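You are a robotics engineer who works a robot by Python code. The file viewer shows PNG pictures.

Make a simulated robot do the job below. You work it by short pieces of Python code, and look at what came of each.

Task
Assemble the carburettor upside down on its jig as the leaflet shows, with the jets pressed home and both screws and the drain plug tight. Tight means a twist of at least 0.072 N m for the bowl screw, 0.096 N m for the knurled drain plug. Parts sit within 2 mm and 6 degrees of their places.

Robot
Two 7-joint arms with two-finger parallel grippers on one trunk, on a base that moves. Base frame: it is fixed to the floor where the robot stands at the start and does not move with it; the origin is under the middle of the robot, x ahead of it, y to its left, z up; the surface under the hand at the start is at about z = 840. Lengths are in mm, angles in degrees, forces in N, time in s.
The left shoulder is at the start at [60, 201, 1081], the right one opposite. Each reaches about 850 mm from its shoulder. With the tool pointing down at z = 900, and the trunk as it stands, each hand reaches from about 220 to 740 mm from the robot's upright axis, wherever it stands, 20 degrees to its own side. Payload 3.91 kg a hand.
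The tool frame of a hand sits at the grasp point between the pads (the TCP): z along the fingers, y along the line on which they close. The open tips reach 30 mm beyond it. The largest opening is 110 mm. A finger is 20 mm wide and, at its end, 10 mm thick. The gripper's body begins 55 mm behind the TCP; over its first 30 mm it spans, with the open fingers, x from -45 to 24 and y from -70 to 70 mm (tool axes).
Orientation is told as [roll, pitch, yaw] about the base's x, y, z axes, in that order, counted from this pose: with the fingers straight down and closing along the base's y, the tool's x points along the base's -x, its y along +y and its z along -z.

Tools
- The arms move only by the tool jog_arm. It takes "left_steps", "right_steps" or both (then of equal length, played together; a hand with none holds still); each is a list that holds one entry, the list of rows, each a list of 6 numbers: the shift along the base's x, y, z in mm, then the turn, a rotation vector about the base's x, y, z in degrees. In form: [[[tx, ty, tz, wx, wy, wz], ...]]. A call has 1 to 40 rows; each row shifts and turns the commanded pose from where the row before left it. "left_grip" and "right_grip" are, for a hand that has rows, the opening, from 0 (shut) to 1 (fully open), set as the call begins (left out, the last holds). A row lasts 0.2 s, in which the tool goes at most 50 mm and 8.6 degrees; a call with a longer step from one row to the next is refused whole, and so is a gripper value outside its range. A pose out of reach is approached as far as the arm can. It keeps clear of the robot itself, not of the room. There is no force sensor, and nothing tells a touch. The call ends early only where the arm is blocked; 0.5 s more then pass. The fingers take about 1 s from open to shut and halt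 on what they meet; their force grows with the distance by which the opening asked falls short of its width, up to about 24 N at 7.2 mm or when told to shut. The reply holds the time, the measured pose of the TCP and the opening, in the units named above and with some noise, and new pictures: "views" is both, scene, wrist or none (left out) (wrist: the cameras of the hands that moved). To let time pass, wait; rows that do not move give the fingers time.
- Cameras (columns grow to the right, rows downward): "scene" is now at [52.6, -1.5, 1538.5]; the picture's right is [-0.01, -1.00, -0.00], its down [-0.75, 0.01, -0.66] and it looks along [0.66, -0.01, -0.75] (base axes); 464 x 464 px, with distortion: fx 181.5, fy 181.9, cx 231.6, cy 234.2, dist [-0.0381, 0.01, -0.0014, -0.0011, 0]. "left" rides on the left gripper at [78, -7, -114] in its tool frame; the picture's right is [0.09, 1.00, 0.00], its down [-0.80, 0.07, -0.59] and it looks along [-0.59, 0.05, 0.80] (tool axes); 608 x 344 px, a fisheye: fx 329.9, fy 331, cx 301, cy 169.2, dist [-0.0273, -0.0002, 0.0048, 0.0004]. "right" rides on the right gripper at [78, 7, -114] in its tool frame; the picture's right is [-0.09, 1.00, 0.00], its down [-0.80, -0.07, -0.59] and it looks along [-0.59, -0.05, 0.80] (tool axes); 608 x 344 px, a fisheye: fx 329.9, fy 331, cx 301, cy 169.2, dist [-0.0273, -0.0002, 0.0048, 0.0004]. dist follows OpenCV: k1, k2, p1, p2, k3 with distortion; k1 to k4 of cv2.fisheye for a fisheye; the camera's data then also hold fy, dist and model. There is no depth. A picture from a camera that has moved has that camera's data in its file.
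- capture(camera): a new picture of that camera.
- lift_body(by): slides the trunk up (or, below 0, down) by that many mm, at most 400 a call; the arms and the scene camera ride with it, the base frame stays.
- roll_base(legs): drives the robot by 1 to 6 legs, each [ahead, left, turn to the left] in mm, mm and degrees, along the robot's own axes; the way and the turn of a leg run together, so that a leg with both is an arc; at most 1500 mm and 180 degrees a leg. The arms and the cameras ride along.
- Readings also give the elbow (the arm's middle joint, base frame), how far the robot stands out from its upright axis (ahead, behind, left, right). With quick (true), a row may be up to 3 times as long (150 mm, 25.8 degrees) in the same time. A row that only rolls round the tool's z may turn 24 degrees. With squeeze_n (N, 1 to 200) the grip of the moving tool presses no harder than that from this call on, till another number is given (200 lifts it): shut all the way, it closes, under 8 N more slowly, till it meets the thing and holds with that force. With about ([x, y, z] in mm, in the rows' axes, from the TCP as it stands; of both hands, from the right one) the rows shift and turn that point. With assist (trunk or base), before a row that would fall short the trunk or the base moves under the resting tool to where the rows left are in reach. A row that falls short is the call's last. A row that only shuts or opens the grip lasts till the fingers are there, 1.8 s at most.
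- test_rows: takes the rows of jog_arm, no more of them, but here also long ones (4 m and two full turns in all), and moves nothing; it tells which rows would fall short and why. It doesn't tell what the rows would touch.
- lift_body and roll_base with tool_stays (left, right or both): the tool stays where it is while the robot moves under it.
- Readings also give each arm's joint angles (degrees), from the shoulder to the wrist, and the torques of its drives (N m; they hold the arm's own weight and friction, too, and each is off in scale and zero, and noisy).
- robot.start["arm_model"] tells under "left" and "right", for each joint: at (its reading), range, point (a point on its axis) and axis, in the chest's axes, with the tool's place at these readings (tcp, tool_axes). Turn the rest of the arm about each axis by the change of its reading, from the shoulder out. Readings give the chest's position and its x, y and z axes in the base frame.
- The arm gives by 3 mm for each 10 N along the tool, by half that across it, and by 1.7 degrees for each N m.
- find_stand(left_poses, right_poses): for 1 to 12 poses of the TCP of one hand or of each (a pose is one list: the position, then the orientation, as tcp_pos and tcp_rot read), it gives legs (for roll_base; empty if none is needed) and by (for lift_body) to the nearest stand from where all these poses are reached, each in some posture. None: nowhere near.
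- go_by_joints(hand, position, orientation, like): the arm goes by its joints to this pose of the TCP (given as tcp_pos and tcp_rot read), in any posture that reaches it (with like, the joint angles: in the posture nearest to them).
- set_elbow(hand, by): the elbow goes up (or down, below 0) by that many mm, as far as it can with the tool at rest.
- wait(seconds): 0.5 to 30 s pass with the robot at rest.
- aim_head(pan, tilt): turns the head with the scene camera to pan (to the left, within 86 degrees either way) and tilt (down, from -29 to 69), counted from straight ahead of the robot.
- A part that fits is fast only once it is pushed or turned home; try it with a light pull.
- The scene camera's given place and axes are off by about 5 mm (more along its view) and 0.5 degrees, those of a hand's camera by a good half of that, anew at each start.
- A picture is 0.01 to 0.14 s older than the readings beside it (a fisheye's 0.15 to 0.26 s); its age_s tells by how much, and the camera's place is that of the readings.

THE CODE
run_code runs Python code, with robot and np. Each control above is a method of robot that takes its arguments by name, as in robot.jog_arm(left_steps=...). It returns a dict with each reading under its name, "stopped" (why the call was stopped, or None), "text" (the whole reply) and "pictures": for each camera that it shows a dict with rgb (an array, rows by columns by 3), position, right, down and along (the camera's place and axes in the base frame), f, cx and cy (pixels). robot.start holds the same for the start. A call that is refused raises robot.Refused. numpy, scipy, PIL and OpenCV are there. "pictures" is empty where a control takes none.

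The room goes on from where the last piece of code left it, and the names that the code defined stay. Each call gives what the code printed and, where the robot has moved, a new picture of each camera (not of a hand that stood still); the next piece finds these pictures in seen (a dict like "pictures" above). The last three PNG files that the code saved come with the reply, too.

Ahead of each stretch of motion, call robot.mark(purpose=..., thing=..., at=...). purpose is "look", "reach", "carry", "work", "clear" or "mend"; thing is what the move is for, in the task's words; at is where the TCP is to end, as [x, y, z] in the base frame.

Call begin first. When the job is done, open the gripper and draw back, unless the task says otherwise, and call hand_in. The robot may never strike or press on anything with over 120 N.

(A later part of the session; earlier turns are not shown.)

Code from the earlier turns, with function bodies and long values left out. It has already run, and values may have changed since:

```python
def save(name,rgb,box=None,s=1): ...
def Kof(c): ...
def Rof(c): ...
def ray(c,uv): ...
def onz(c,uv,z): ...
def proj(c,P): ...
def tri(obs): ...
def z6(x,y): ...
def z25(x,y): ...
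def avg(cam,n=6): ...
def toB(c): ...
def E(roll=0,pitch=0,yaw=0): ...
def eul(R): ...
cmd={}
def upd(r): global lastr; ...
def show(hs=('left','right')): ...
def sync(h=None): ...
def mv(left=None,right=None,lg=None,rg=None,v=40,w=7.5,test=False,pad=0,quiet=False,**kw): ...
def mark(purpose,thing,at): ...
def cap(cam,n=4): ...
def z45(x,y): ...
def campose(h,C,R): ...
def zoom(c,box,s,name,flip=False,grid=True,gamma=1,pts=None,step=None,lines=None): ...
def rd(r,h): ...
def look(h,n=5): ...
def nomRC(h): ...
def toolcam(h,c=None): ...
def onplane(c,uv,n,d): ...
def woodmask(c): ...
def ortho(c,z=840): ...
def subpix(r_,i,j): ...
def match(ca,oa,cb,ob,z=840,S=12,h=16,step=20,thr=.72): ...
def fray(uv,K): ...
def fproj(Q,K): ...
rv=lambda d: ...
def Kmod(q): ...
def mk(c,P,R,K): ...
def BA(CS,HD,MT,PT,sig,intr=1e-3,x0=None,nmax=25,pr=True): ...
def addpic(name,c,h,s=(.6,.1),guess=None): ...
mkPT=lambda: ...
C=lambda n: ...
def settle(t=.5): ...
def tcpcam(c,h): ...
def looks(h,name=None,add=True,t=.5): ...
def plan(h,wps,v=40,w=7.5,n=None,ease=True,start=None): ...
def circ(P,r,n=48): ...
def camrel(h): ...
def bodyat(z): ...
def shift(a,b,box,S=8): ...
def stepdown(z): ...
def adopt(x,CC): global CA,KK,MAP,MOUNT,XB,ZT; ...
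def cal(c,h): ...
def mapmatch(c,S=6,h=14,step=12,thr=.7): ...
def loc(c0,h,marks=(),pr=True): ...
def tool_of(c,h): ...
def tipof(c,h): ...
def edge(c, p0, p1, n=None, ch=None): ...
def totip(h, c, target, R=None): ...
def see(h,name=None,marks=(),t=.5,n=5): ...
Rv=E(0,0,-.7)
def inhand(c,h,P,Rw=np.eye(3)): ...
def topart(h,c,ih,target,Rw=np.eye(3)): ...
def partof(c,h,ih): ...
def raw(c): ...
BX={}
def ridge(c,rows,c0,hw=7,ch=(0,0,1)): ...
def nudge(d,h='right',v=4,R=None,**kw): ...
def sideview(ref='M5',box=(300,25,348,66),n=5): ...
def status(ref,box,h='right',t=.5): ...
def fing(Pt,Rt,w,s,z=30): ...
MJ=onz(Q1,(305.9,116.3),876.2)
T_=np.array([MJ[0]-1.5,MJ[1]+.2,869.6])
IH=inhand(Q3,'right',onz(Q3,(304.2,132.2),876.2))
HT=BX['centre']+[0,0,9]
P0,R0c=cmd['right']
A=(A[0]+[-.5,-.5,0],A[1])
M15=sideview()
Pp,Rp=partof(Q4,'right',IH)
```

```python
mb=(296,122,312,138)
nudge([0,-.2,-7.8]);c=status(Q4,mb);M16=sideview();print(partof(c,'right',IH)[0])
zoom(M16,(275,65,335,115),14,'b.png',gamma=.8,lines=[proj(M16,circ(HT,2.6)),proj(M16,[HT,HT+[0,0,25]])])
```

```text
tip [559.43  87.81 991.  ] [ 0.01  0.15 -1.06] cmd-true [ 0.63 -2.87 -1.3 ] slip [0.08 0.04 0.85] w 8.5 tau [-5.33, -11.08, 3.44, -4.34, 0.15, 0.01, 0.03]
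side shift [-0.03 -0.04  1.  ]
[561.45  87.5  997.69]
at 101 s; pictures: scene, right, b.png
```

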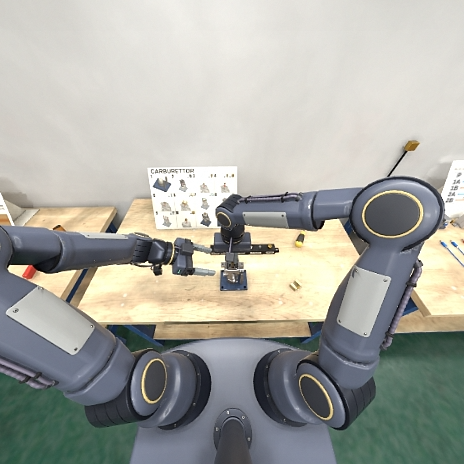

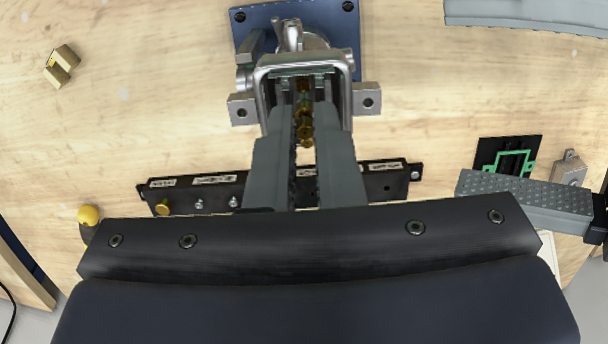

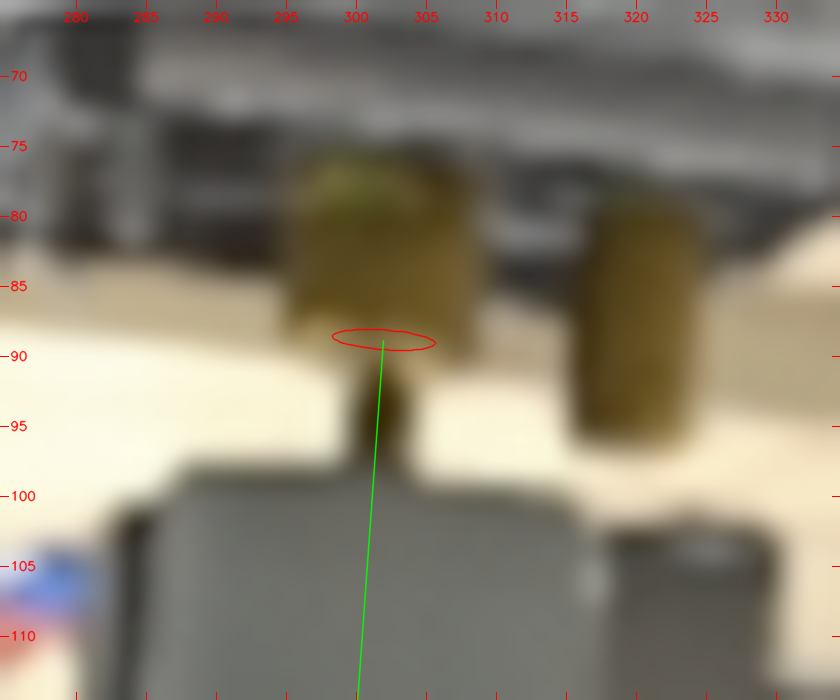

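```python
mark('work','main jet',cmd['right'][0]-[0,0,8])
nudge([-.3,.1,-6],v=2);c=status(Q4,mb)
nudge([0,0,-4.5],v=2);c=status(Q4,mb)
```

```text
tip [558.72  88.27 985.5 ] [ 0.01  0.16 -1.06] cmd-true [ 1.05 -3.24 -1.8 ] slip [-0.01 -0.03  0.82] w 8.5 tau [-5.13, -11.2, 3.64, -4.21, 0.16, 0.02, 0.01]
tip [558.93  88.11 985.11] [ 0.07 -0.15 -1.07] cmd-true [ 1.   -3.05 -5.91] slip [-0.06 -0.06  0.82] w 8.5 tau [-4.37, -7.37, 2.32, -1.49, 0.4, 0.0, 0.02]
at 104 s; pictures: scene, right
```

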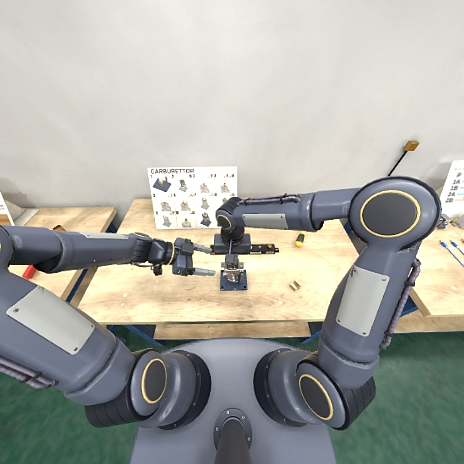

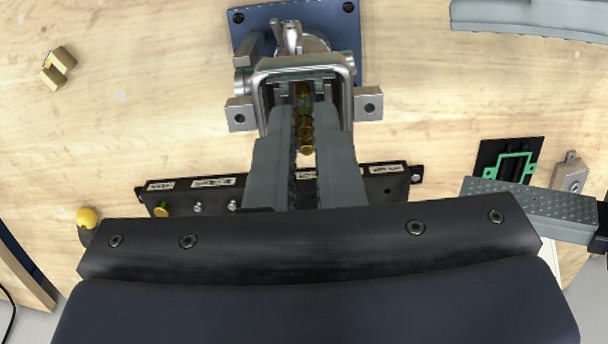

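```python
nudge([0,0,-2.5],v=2);c=status(Q4,mb);M17=sideview()
zoom(M17,(275,65,335,115),14,'b.png',gamma=.8,lines=[proj(M17,circ(HT,5.5))]);zoom(c,(280,95,325,160),14,'a.png',gamma=.7,lines=[proj(c,circ(partof(c,'right',IH)[0],4.3))])
```

```text
tip [559.07  88.28 984.21] [-0.04 -0.04 -1.07] cmd-true [ 0.8  -3.28 -7.51] slip [-0.1   0.85  0.68] w 8.5 tau [-4.26, -5.83, 2.17, -2.0, 0.23, -0.62, 0.0]
side shift [ 0.52 -0.01  0.99]
at 105 s; pictures: scene, b.png, a.png
```

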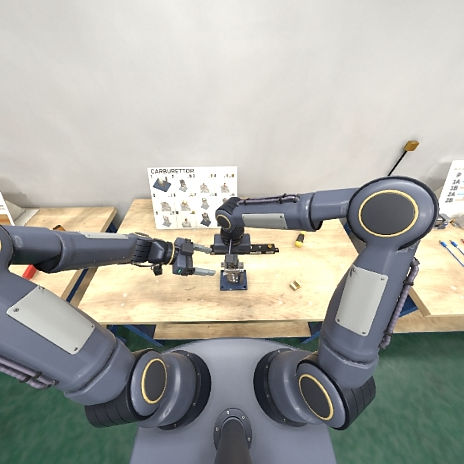

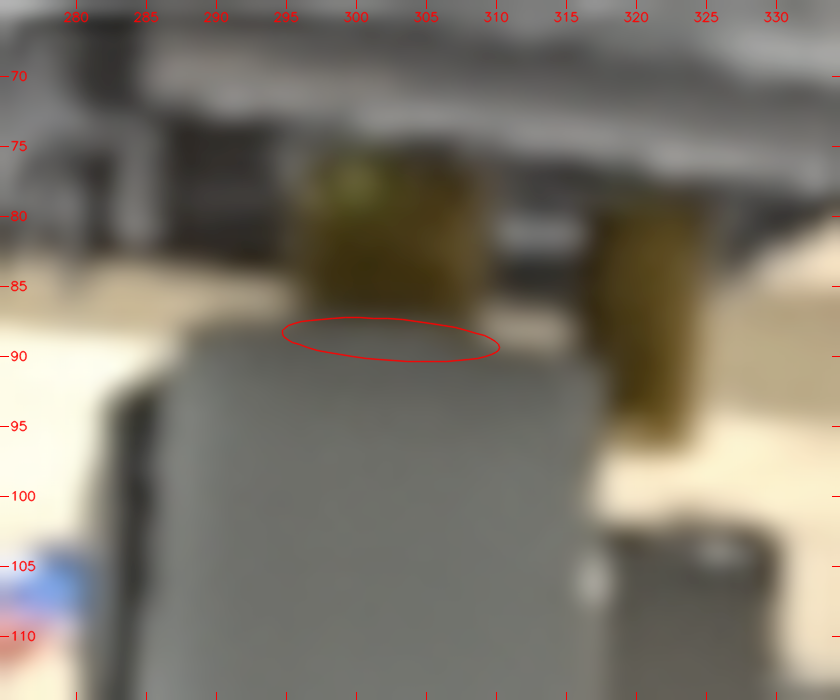

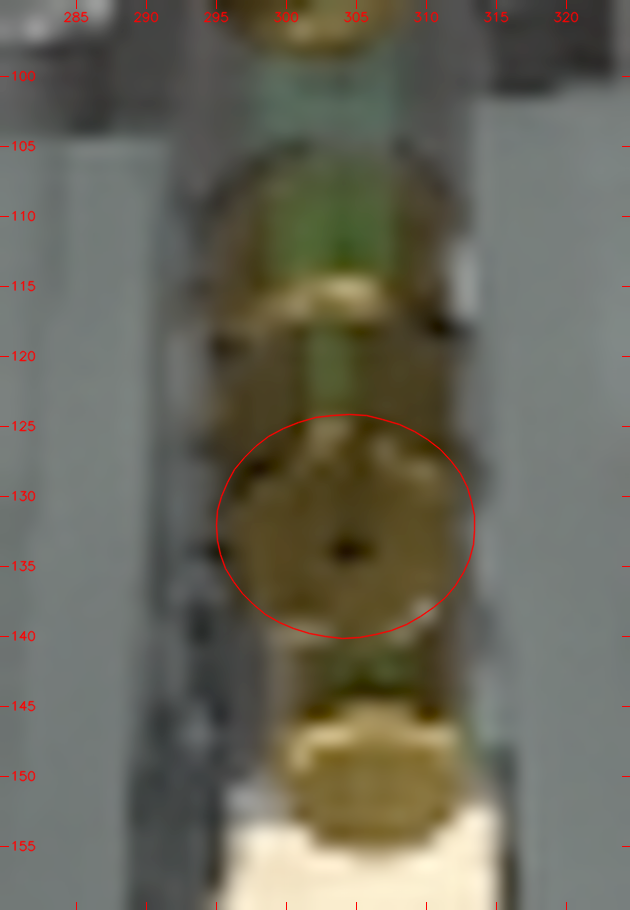

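```python
Q5=c
mark('clear','main jet',cmd['right'][0]+[0,0,25])
nudge([0,0,5.5],v=6)
mv(right=[cmd['right']],rg=14.5,quiet=True)
P0,R0c=cmd['right']
mv(right=[(P0+[0,0,16],R0c),(P0+[40,-10,18],R0c)],v=20,quiet=True)
see('right','Q6');M18=sideview(n=8)
zoom(M18,(265,55,345,115),14,'b.png',gamma=.7,lines=[proj(M18,circ(HT,5.5))])
zoom(Q6,(260,0,370,100),11,'a.png',gamma=.7,lines=[proj(Q6,circ(BX['seat'],4.3))])
```

```text
loc right 659 d [-0.09 -0.74 -0.55  0.07 -0.02  0.01] sd [0.06 0.05 0.03 0.   0.01 0.  ] rms 0.12
right tip [ 598.51   77.73 1001.62] [ 0.01  0.22 -1.09] w 14.3
side shift [0.16 0.03 0.97]
at 108 s; pictures: scene, right, b.png, a.png
```

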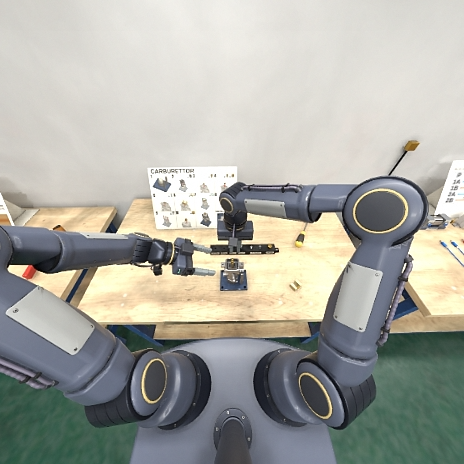

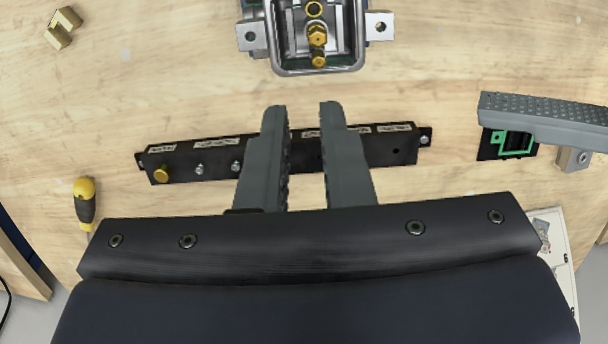

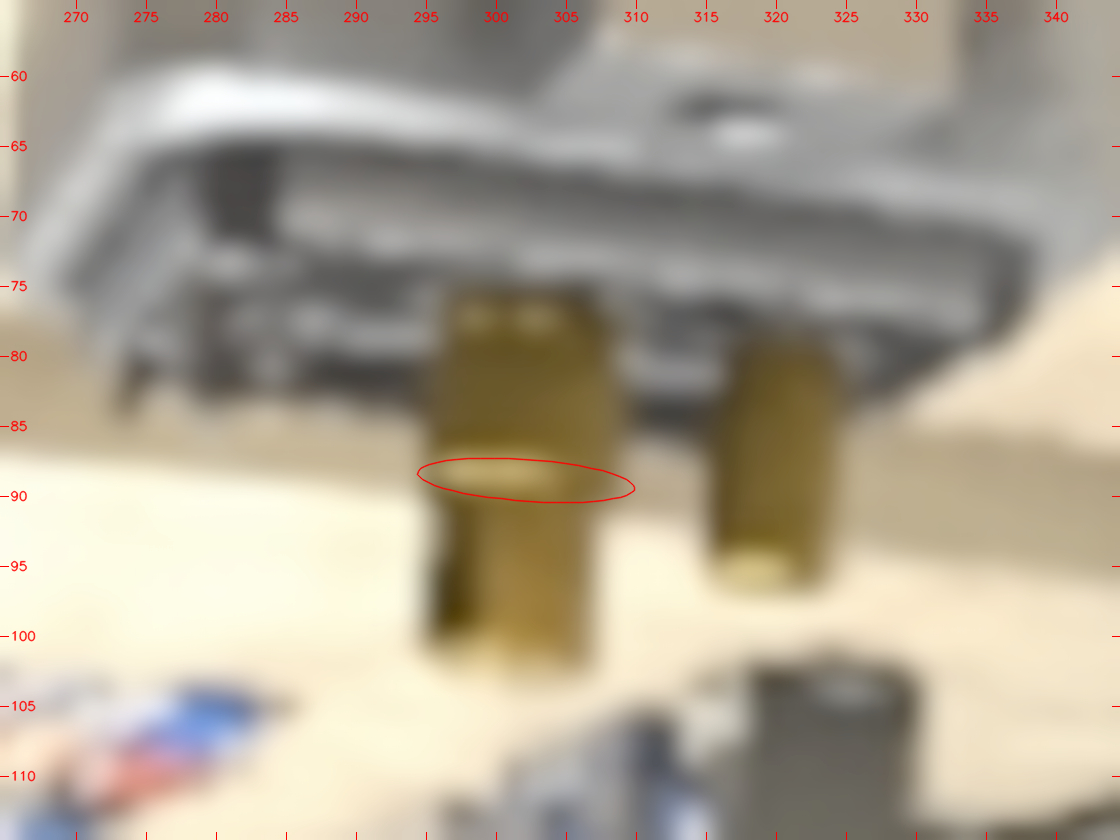

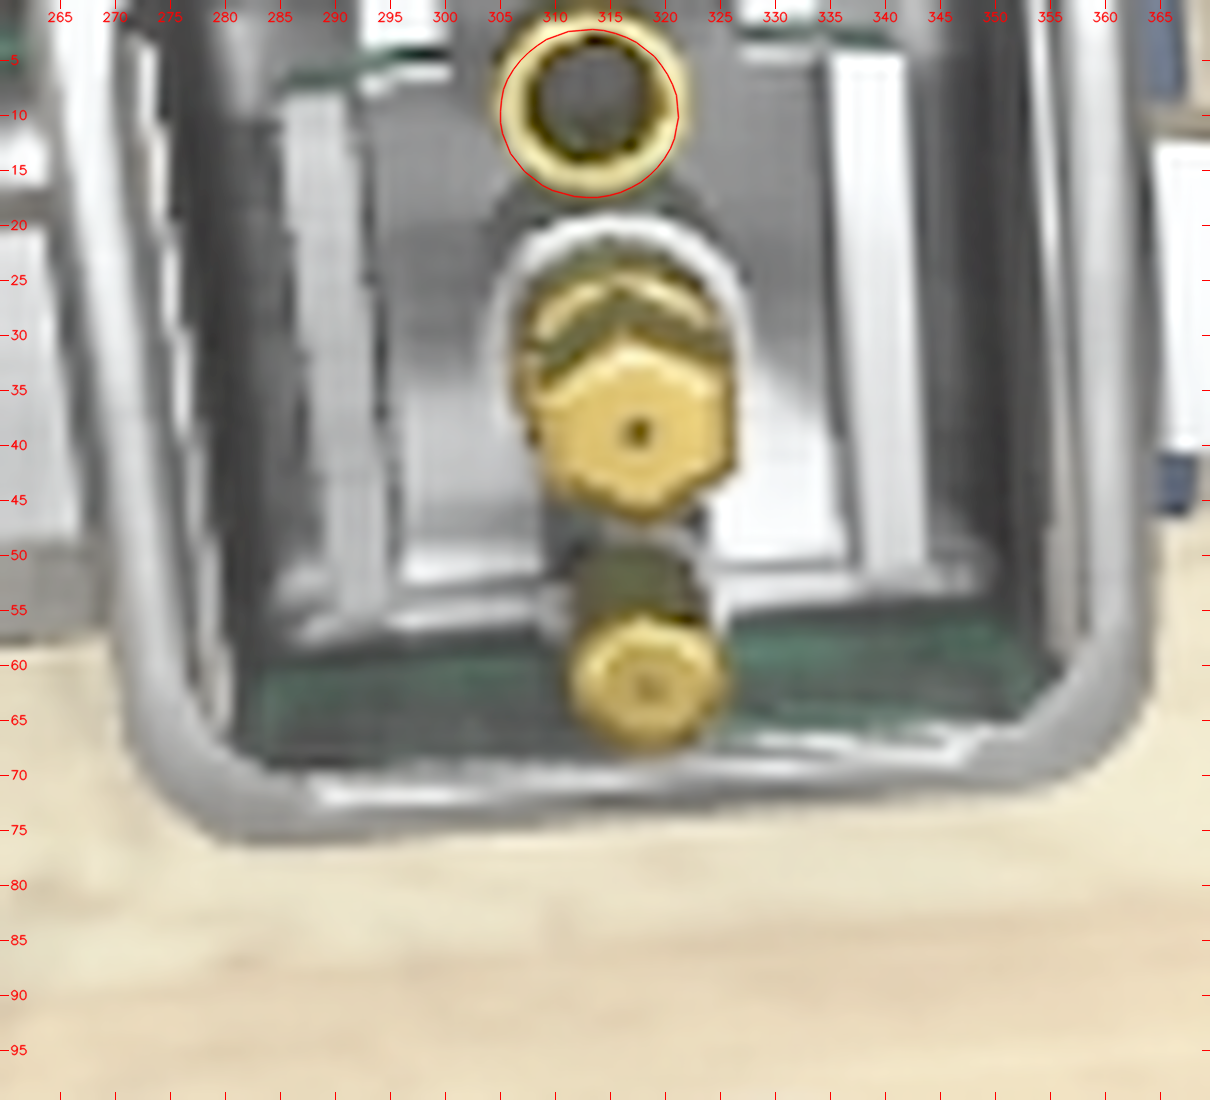

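```python
print('main',tri([(Q6,(317.6,38.8)),(Q5,(304.3,133.8))]),onplane(M18,(300.8,101.3),(0,1,0),87.7))
print('pilot',tri([(Q6,(318.6,62)),(Q5,(306.3,150.5))]))
q=tri([(Q6,(313.5,8.7)),(C('T1'),(296,48.3)),(C('N5'),(300.8,73.5)),(Q4,(301.2,80))]);print('seat',q);SEAT=q[0]
print('post',tri([(Q6,(330.5,4.6)),(C('T1'),(312,47)),(C('N5'),(316.5,74.7))]))
print('rib',tri([(Q6,(338.3,4.3)),(C('T1'),(321,42.5)),(C('N5'),(325.3,68.3))]))
zoom(P2,(200,100,245,150),16,'a.png',gamma=.6);zoom(Q2,(130,120,175,170),16,'b.png',gamma=.6)
```

```text
main (array([560.85,  87.97, 992.73]), [[0.1, 0.0], [-0.1, -0.0]]) [560.76  87.7  990.77]
pilot (array([574.4 ,  87.57, 986.14]), [[0.2, 0.0], [-0.2, -0.0]])
seat (array([550.44,  87.91, 966.27]), [[-0.2, 0.1], [-0.0, -0.3], [0.0, 0.2], [0.2, 0.0]])
post (array([547.07,  96.25, 979.45]), [[0.3, 0.0], [0.1, 0.1], [-0.4, -0.1]])
rib (array([549.56, 101.58, 963.07]), [[0.3, 0.0], [0.4, 0.1], [-0.6, -0.1]])
at 108 s; pictures: a.png, b.png
```

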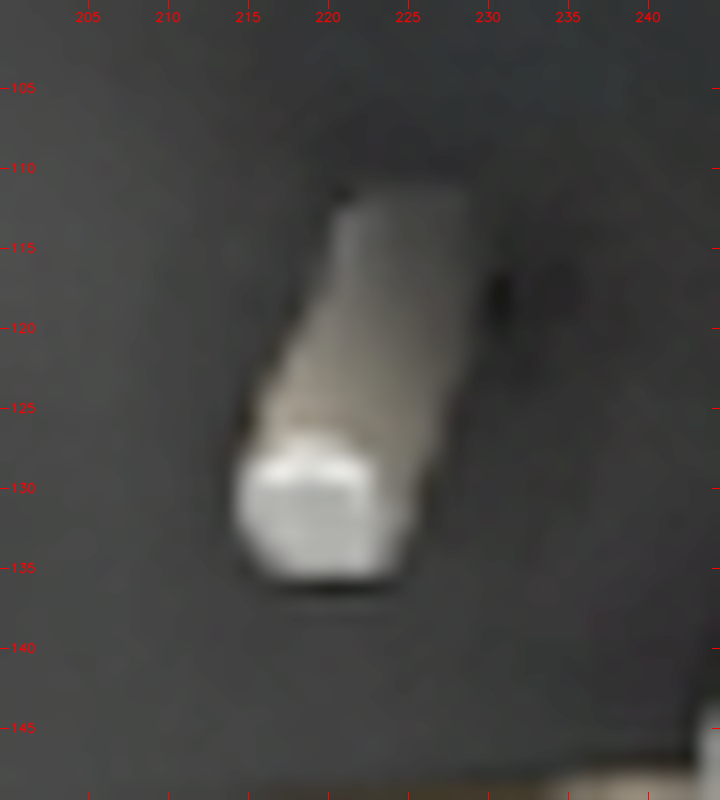

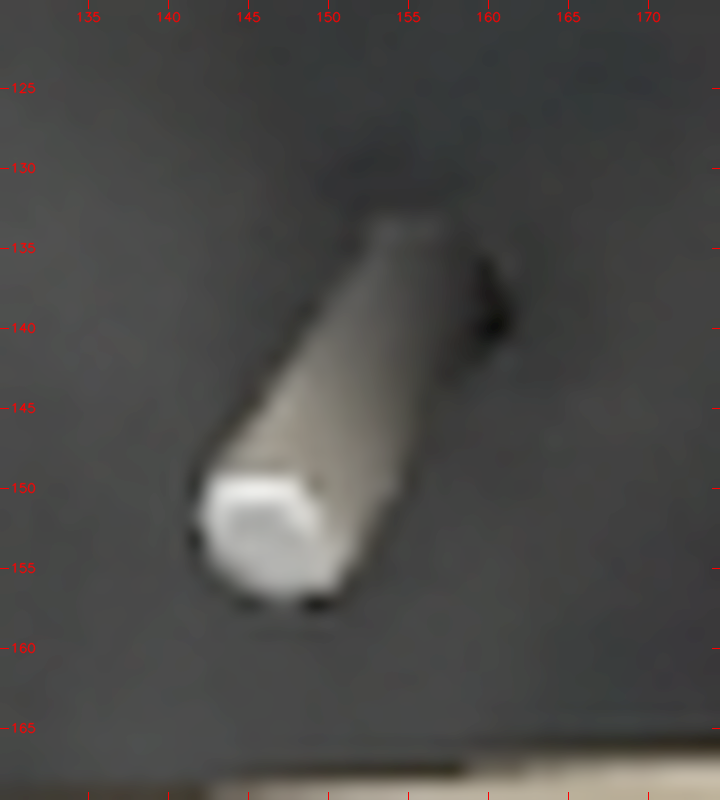

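```python
q=tri([(C('T1'),(267.9,186)),(C('N1'),(115.8,133.8)),(P2,(219.3,132.2)),(Q2,(146.2,153.2))]);print(q);VN=q[0]
A=totip('right',P2,[VN[0]-6.7,VN[1],VN[2]+5],Rv)
mark('reach','valve needle',A[0]-[0,0,9])
P0,R0c=cmd['right']
mv(right=[(P0+[40,-14,-4],R0c),(A[0]+[-10,3,45],A[1]),A],v=32,quiet=True)
see('right','V1')
zoom(V1,(275,95,335,155),15,'a.png',gamma=.6,lines=[proj(V1,circ(VN,2.5))])
```

```text
(array([710.33,  40.97, 881.37]), [[-0.1, 0.4], [-0.1, -0.1], [-0.2, -0.6], [0.5, -0.1]])
loc right 174 d [-0.12  0.92 -0.73  0.   -0.12 -0.1 ] sd [0.11 0.1  0.06 0.01 0.03 0.01] rms 0.14
right tip [703.44  40.98 887.66] [-0.04  0.21 -1.12] w 14.3
at 110 s; pictures: scene, right, a.png
```

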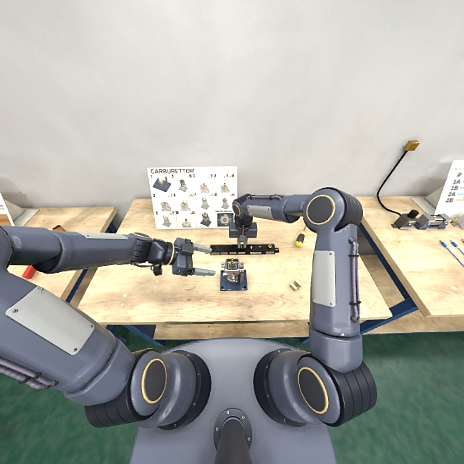

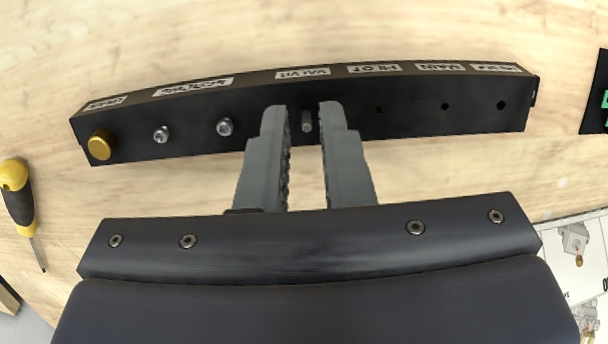

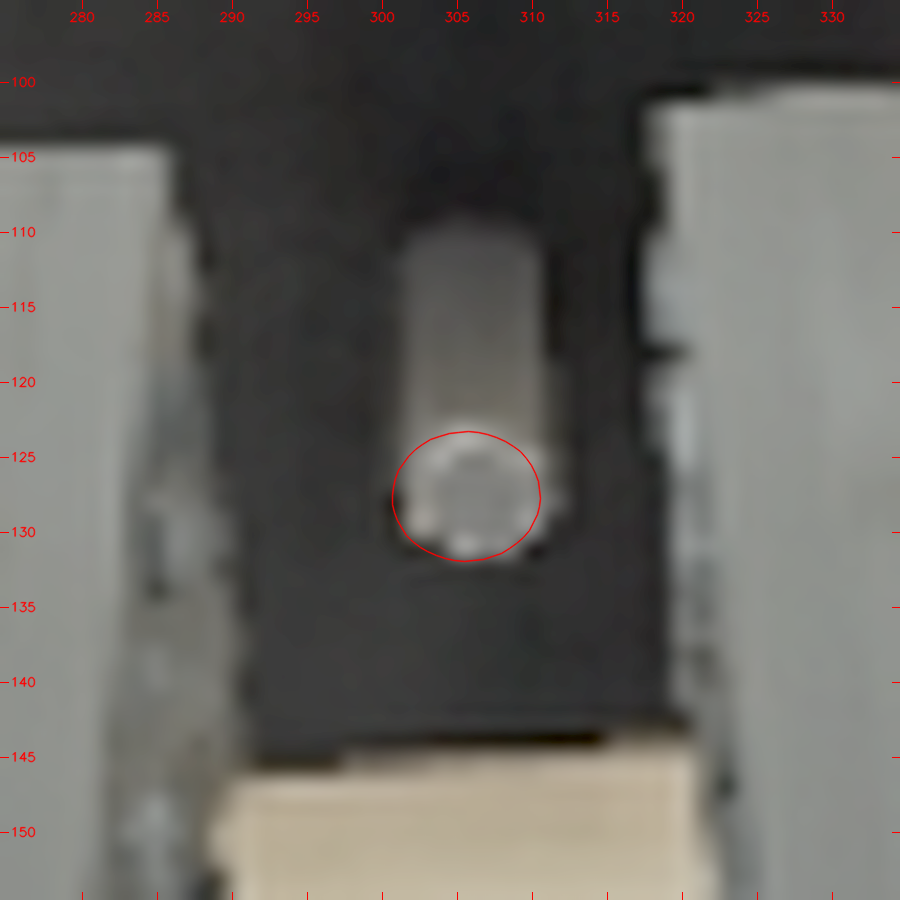

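```python
VN=onz(V1,(306.2,127.6),881.4);print(VN)
T_=np.array([VN[0]-6.5,VN[1]+.2,877.1])
mv(right=[totip('right',V1,T_,Rv)],v=6,quiet=True)
see('right','V2');print(T_-tipof(V2,'right'))
```

```text
[710.33  41.28 881.4 ]
loc right 143 d [-0.69  0.74 -1.38 -0.05  0.01 -0.01] sd [0.11 0.11 0.06 0.02 0.04 0.01] rms 0.14
right tip [704.39  41.11 877.04] [-0.04  0.27 -0.6 ] w 14.3
[-0.56  0.38  0.06]
at 111 s; pictures: scene, right
```

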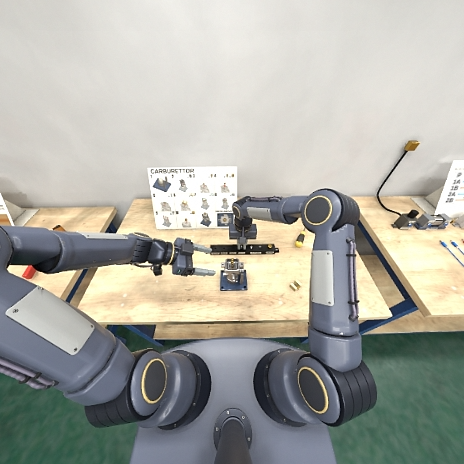

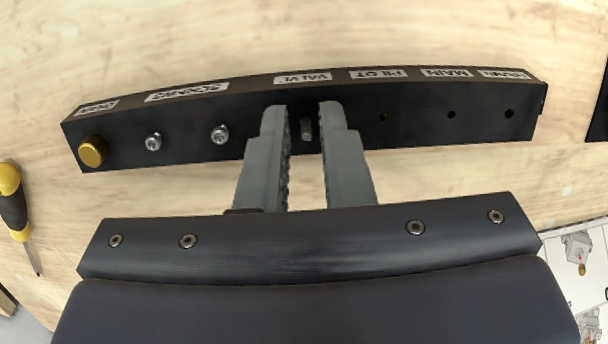

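```python
nudge([-.4,.3,0],rg=0,pad=2)
see('right','V3');zoom(V3,(275,95,335,155),15,'a.png',gamma=.6,lines=[proj(V3,circ(VN,2.5))])
```

```text
loc right 142 d [-1.1   1.41  0.36 -0.01  0.   -0.08] sd [0.11 0.11 0.06 0.02 0.03 0.01] rms 0.14
right tip [703.73  41.51 876.53] [ 0.42  0.2  -0.6 ] w 4.0
at 113 s; pictures: scene, right, a.png
```

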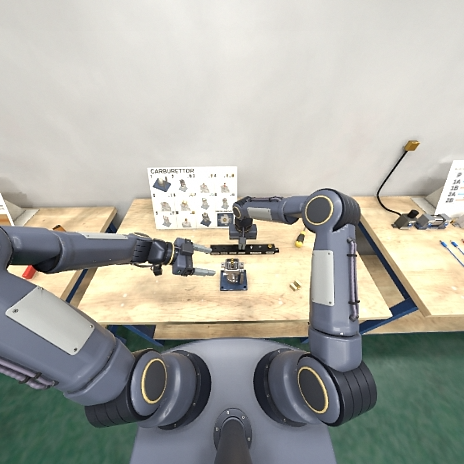

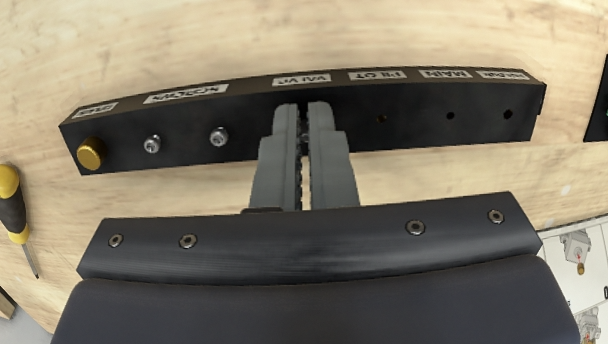

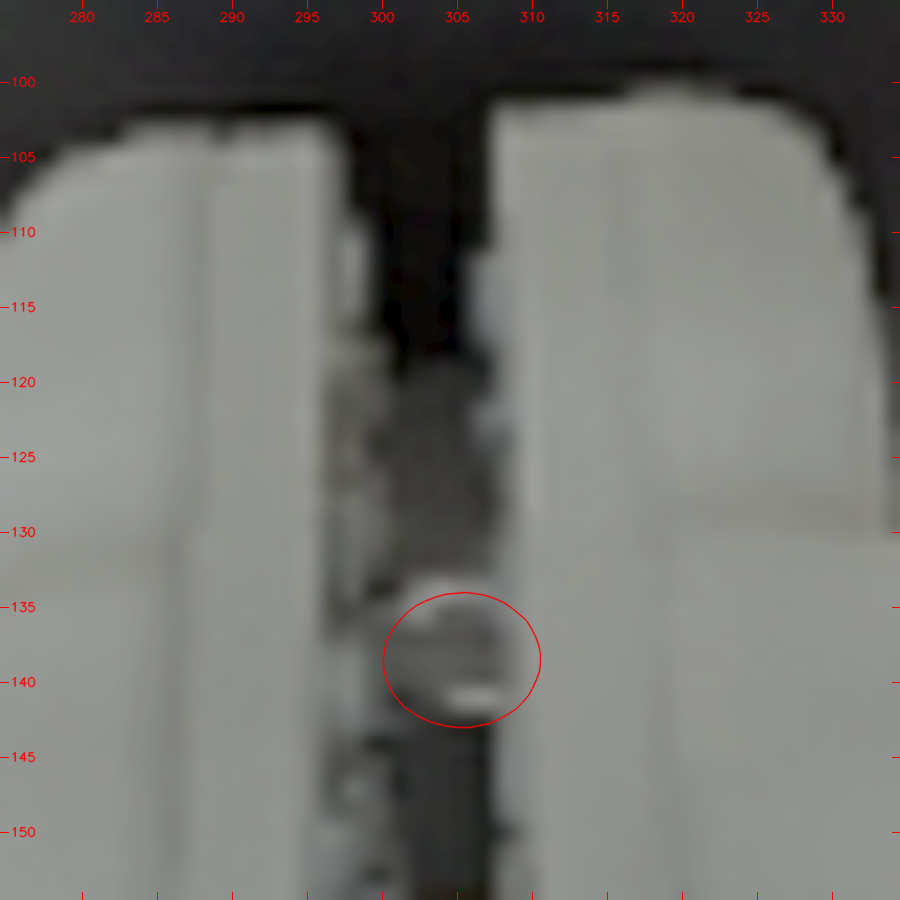

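```python
IH=inhand(V3,'right',onz(V3,(304.6,138),881.4),rv([.42,0,0]));print(IH[0])
P0,R0c=cmd['right']
A=topart('right',V3,IH,SEAT+[0,0,40]);A=(A[0]+[-.8,0,0],A[1])
mark('carry','valve needle',A[0]-[0,0,20])
mv(right=[(P0+[0,0,16],R0c)],v=7,quiet=True)
mv(right=[(P0+[-45,12,115],R0c),(A[0]+[50,-10,24],A[1]),(A[0]+[2,0,20],A[1]),A],v=26,quiet=True)
see('right','V4');M19=sideview()
Pp,Rp=partof(V4,'right',IH);print(Pp,SEAT)
zoom(V4,(280,80,325,150),14,'a.png',gamma=.7,lines=[proj(V4,circ(SEAT,3.1)),proj(V4,circ(Pp,2.5))])
zoom(M19,(260,60,330,130),14,'b.png',gamma=.8,lines=[proj(M19,circ(SEAT,3.1)),proj(M19,[SEAT,SEAT+[0,0,40]])])
```

```text
[-6.25 -0.43 25.1 ]
loc right 681 d [ 0.59  0.25 -1.17 -0.04 -0.07 -0.06] sd [0.08 0.05 0.04 0.   0.01 0.  ] rms 0.11
right tip [544.42  88.44 999.39] [-0.    0.23 -0.58] w 4.0
side shift [0.01 0.02 1.  ]
[ 550.68   87.95 1004.26] [550.44  87.91 966.27]
at 117 s; pictures: scene, right, a.png, b.png
```

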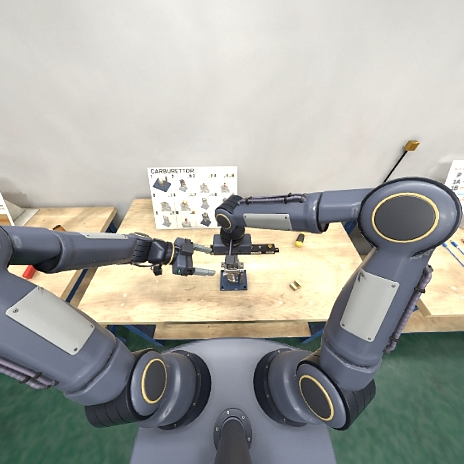

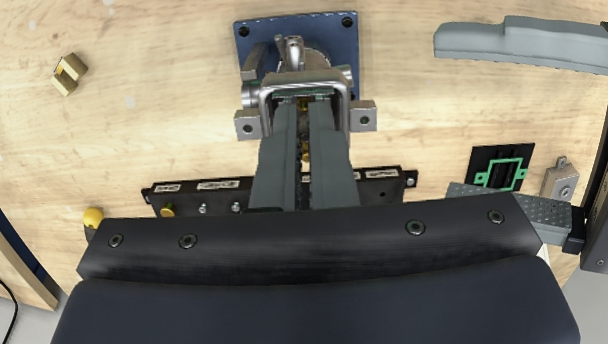

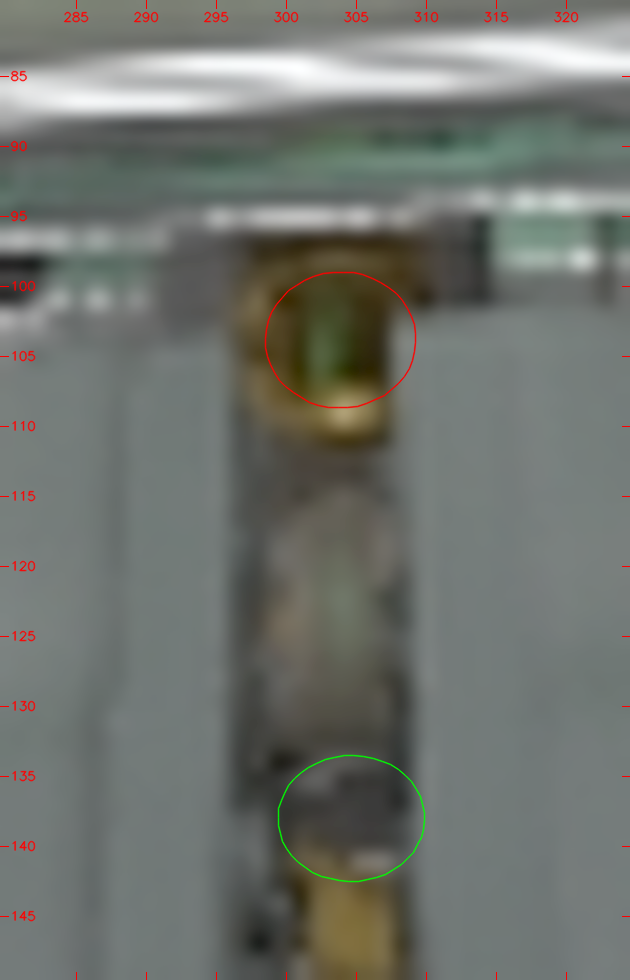

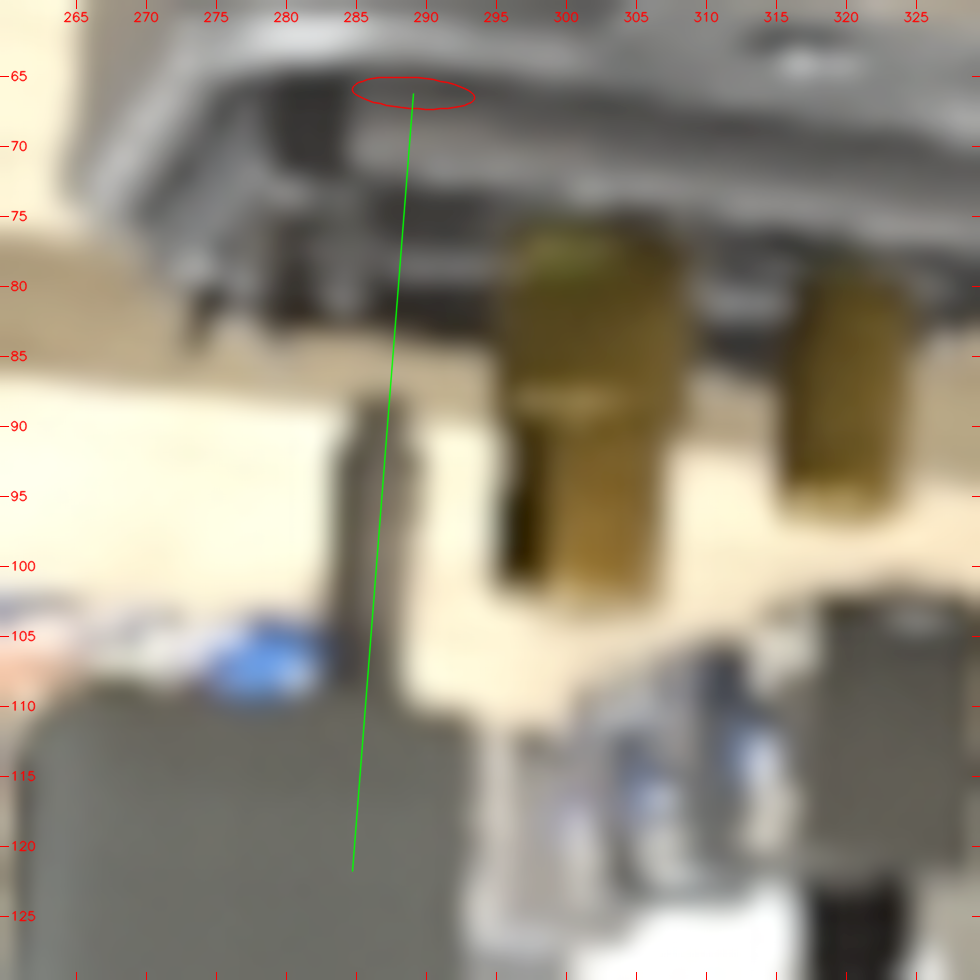

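```python
vb=(298,128,310,145)
nudge([0,0,-13.5],v=5);c=status(V4,vb);M20=sideview();print(partof(c,'right',IH)[0])
zoom(c,(280,80,325,150),14,'a.png',gamma=.6,lines=[proj(c,circ(SEAT,3.1))])
zoom(M20,(260,60,330,110),14,'b.png',gamma=.8,lines=[proj(M20,circ(SEAT,3.1)),proj(M20,[SEAT,SEAT+[0,0,40]])])
```

```text
tip [544.81  88.88 986.35] [-0.02  0.22 -0.58] cmd-true [ 0.4  -3.39 -1.26] slip [ 0.  8. -1.] w 4.0 tau [-4.89, -10.86, 3.16, -4.56, 0.18, 0.01, -0.02]
side shift [ 0.05 -0.    1.  ]
[551.07  88.39 991.22]
at 119 s; pictures: scene, right, a.png, b.png
```

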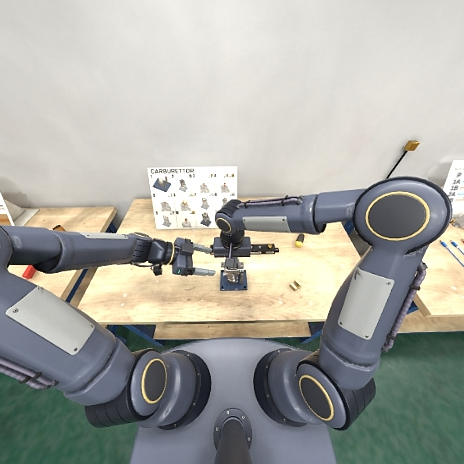

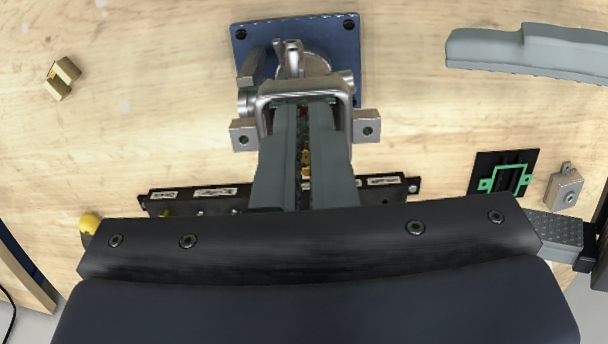

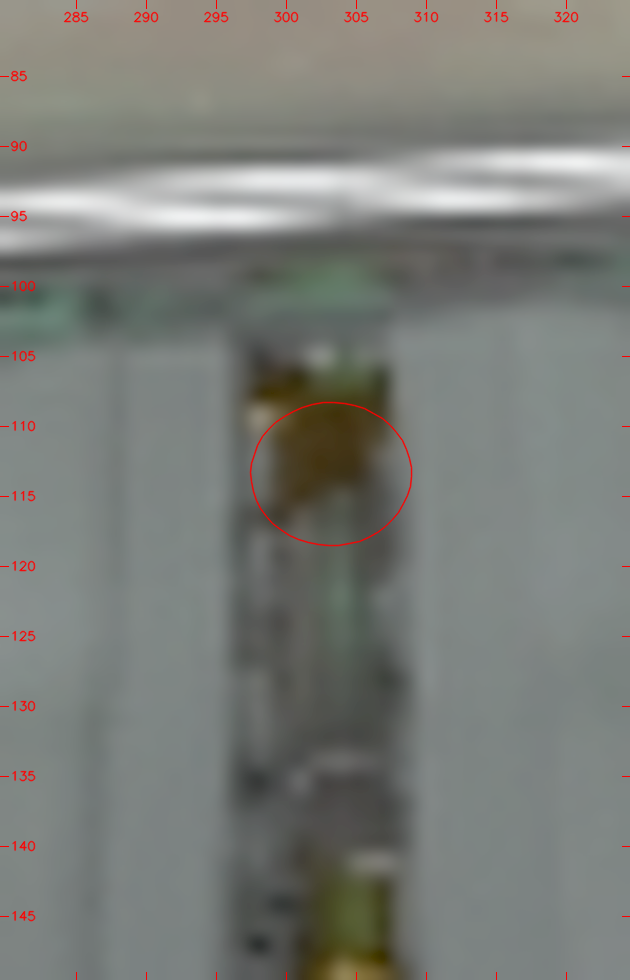

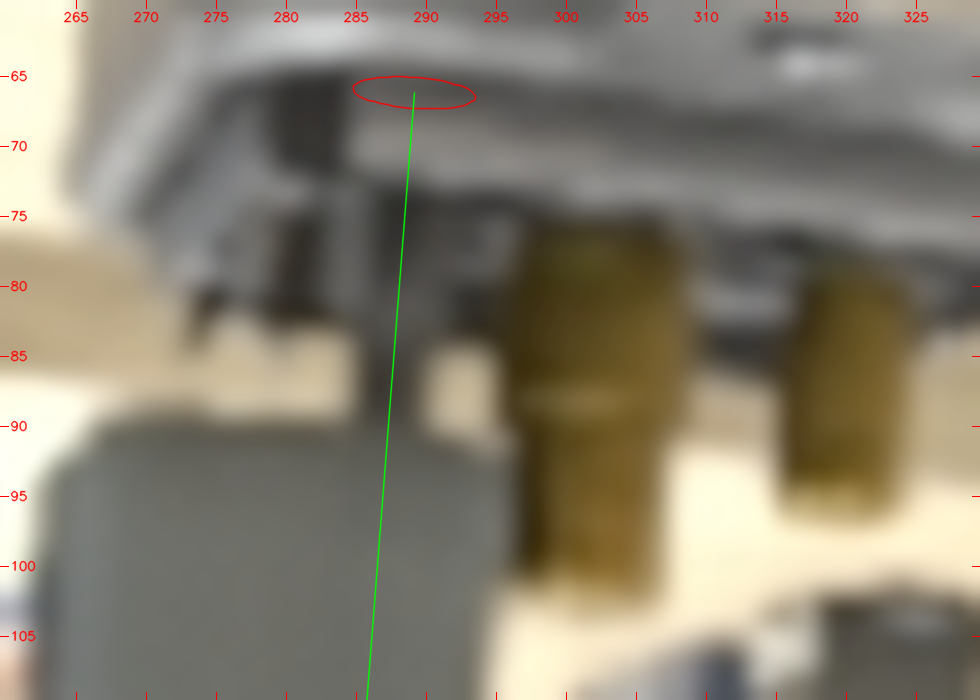

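```python
nudge([-.4,-.45,-5.2],v=2);c=status(V4,(298,128,310,140));M21=sideview();print(partof(c,'right',IH)[0])
zoom(c,(280,80,325,150),14,'a.png',gamma=.6,lines=[proj(c,circ(SEAT,3.1))])
zoom(M21,(260,60,330,110),14,'b.png',gamma=.8,lines=[proj(M21,circ(SEAT,3.1)),proj(M21,[SEAT,SEAT+[0,0,40]])])
```

```text
tip [543.95  88.62 981.15] [-0.    0.23 -0.57] cmd-true [ 0.86 -3.57 -1.26] slip [0.15 4.72 0.49] w 4.0 tau [-5.35, -10.73, 3.19, -4.42, 0.13, 0.02, 0.04]
side shift [ 0.02 -0.01  1.  ]
[550.21  88.13 986.02]
at 120 s; pictures: scene, right, a.png, b.png
```

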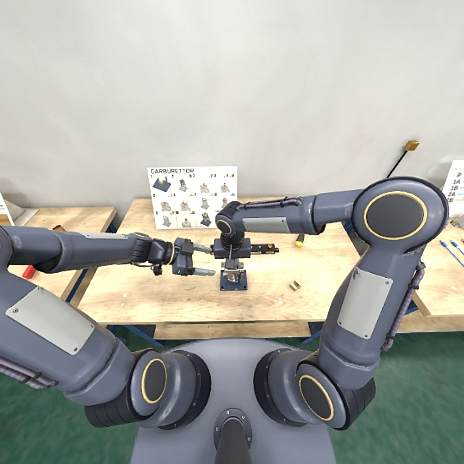

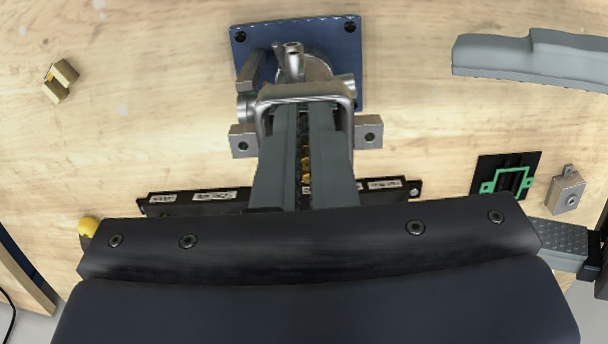

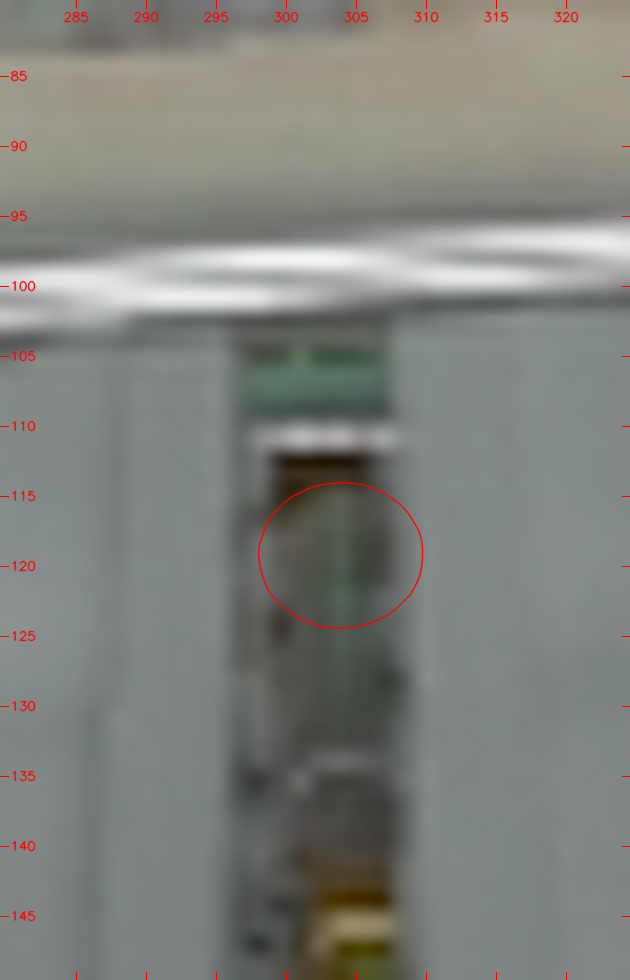

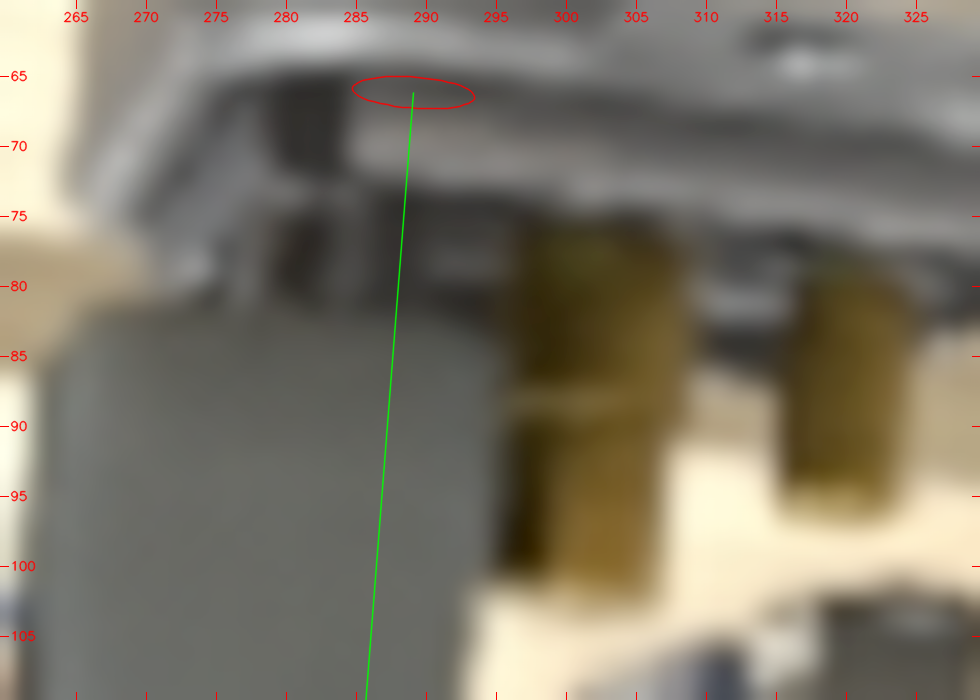

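```python
mark('clear','valve needle',cmd['right'][0]+[0,0,25])
mv(right=[cmd['right']],rg=9,pad=2,quiet=True)
nudge([0,0,20],v=10)
see('right','V5');M22=sideview()
zoom(V5,(270,70,335,140),14,'a.png',gamma=.6,lines=[proj(V5,circ(SEAT,3.1)),proj(V5,circ(SEAT+[0,0,8],2.5))])
zoom(M22,(260,60,330,110),14,'b.png',gamma=.6,lines=[proj(M22,circ(SEAT,3.1))])
```

```text
loc right 685 d [-1.19 -0.98  1.25  0.07  0.08  0.08] sd [0.08 0.05 0.04 0.   0.01 0.  ] rms 0.12
right tip [ 543.64   87.53 1002.88] [ 0.    0.26 -0.58] w 9.1
side shift [-0.01  0.02  1.  ]
at 123 s; pictures: scene, right, a.png, b.png
```

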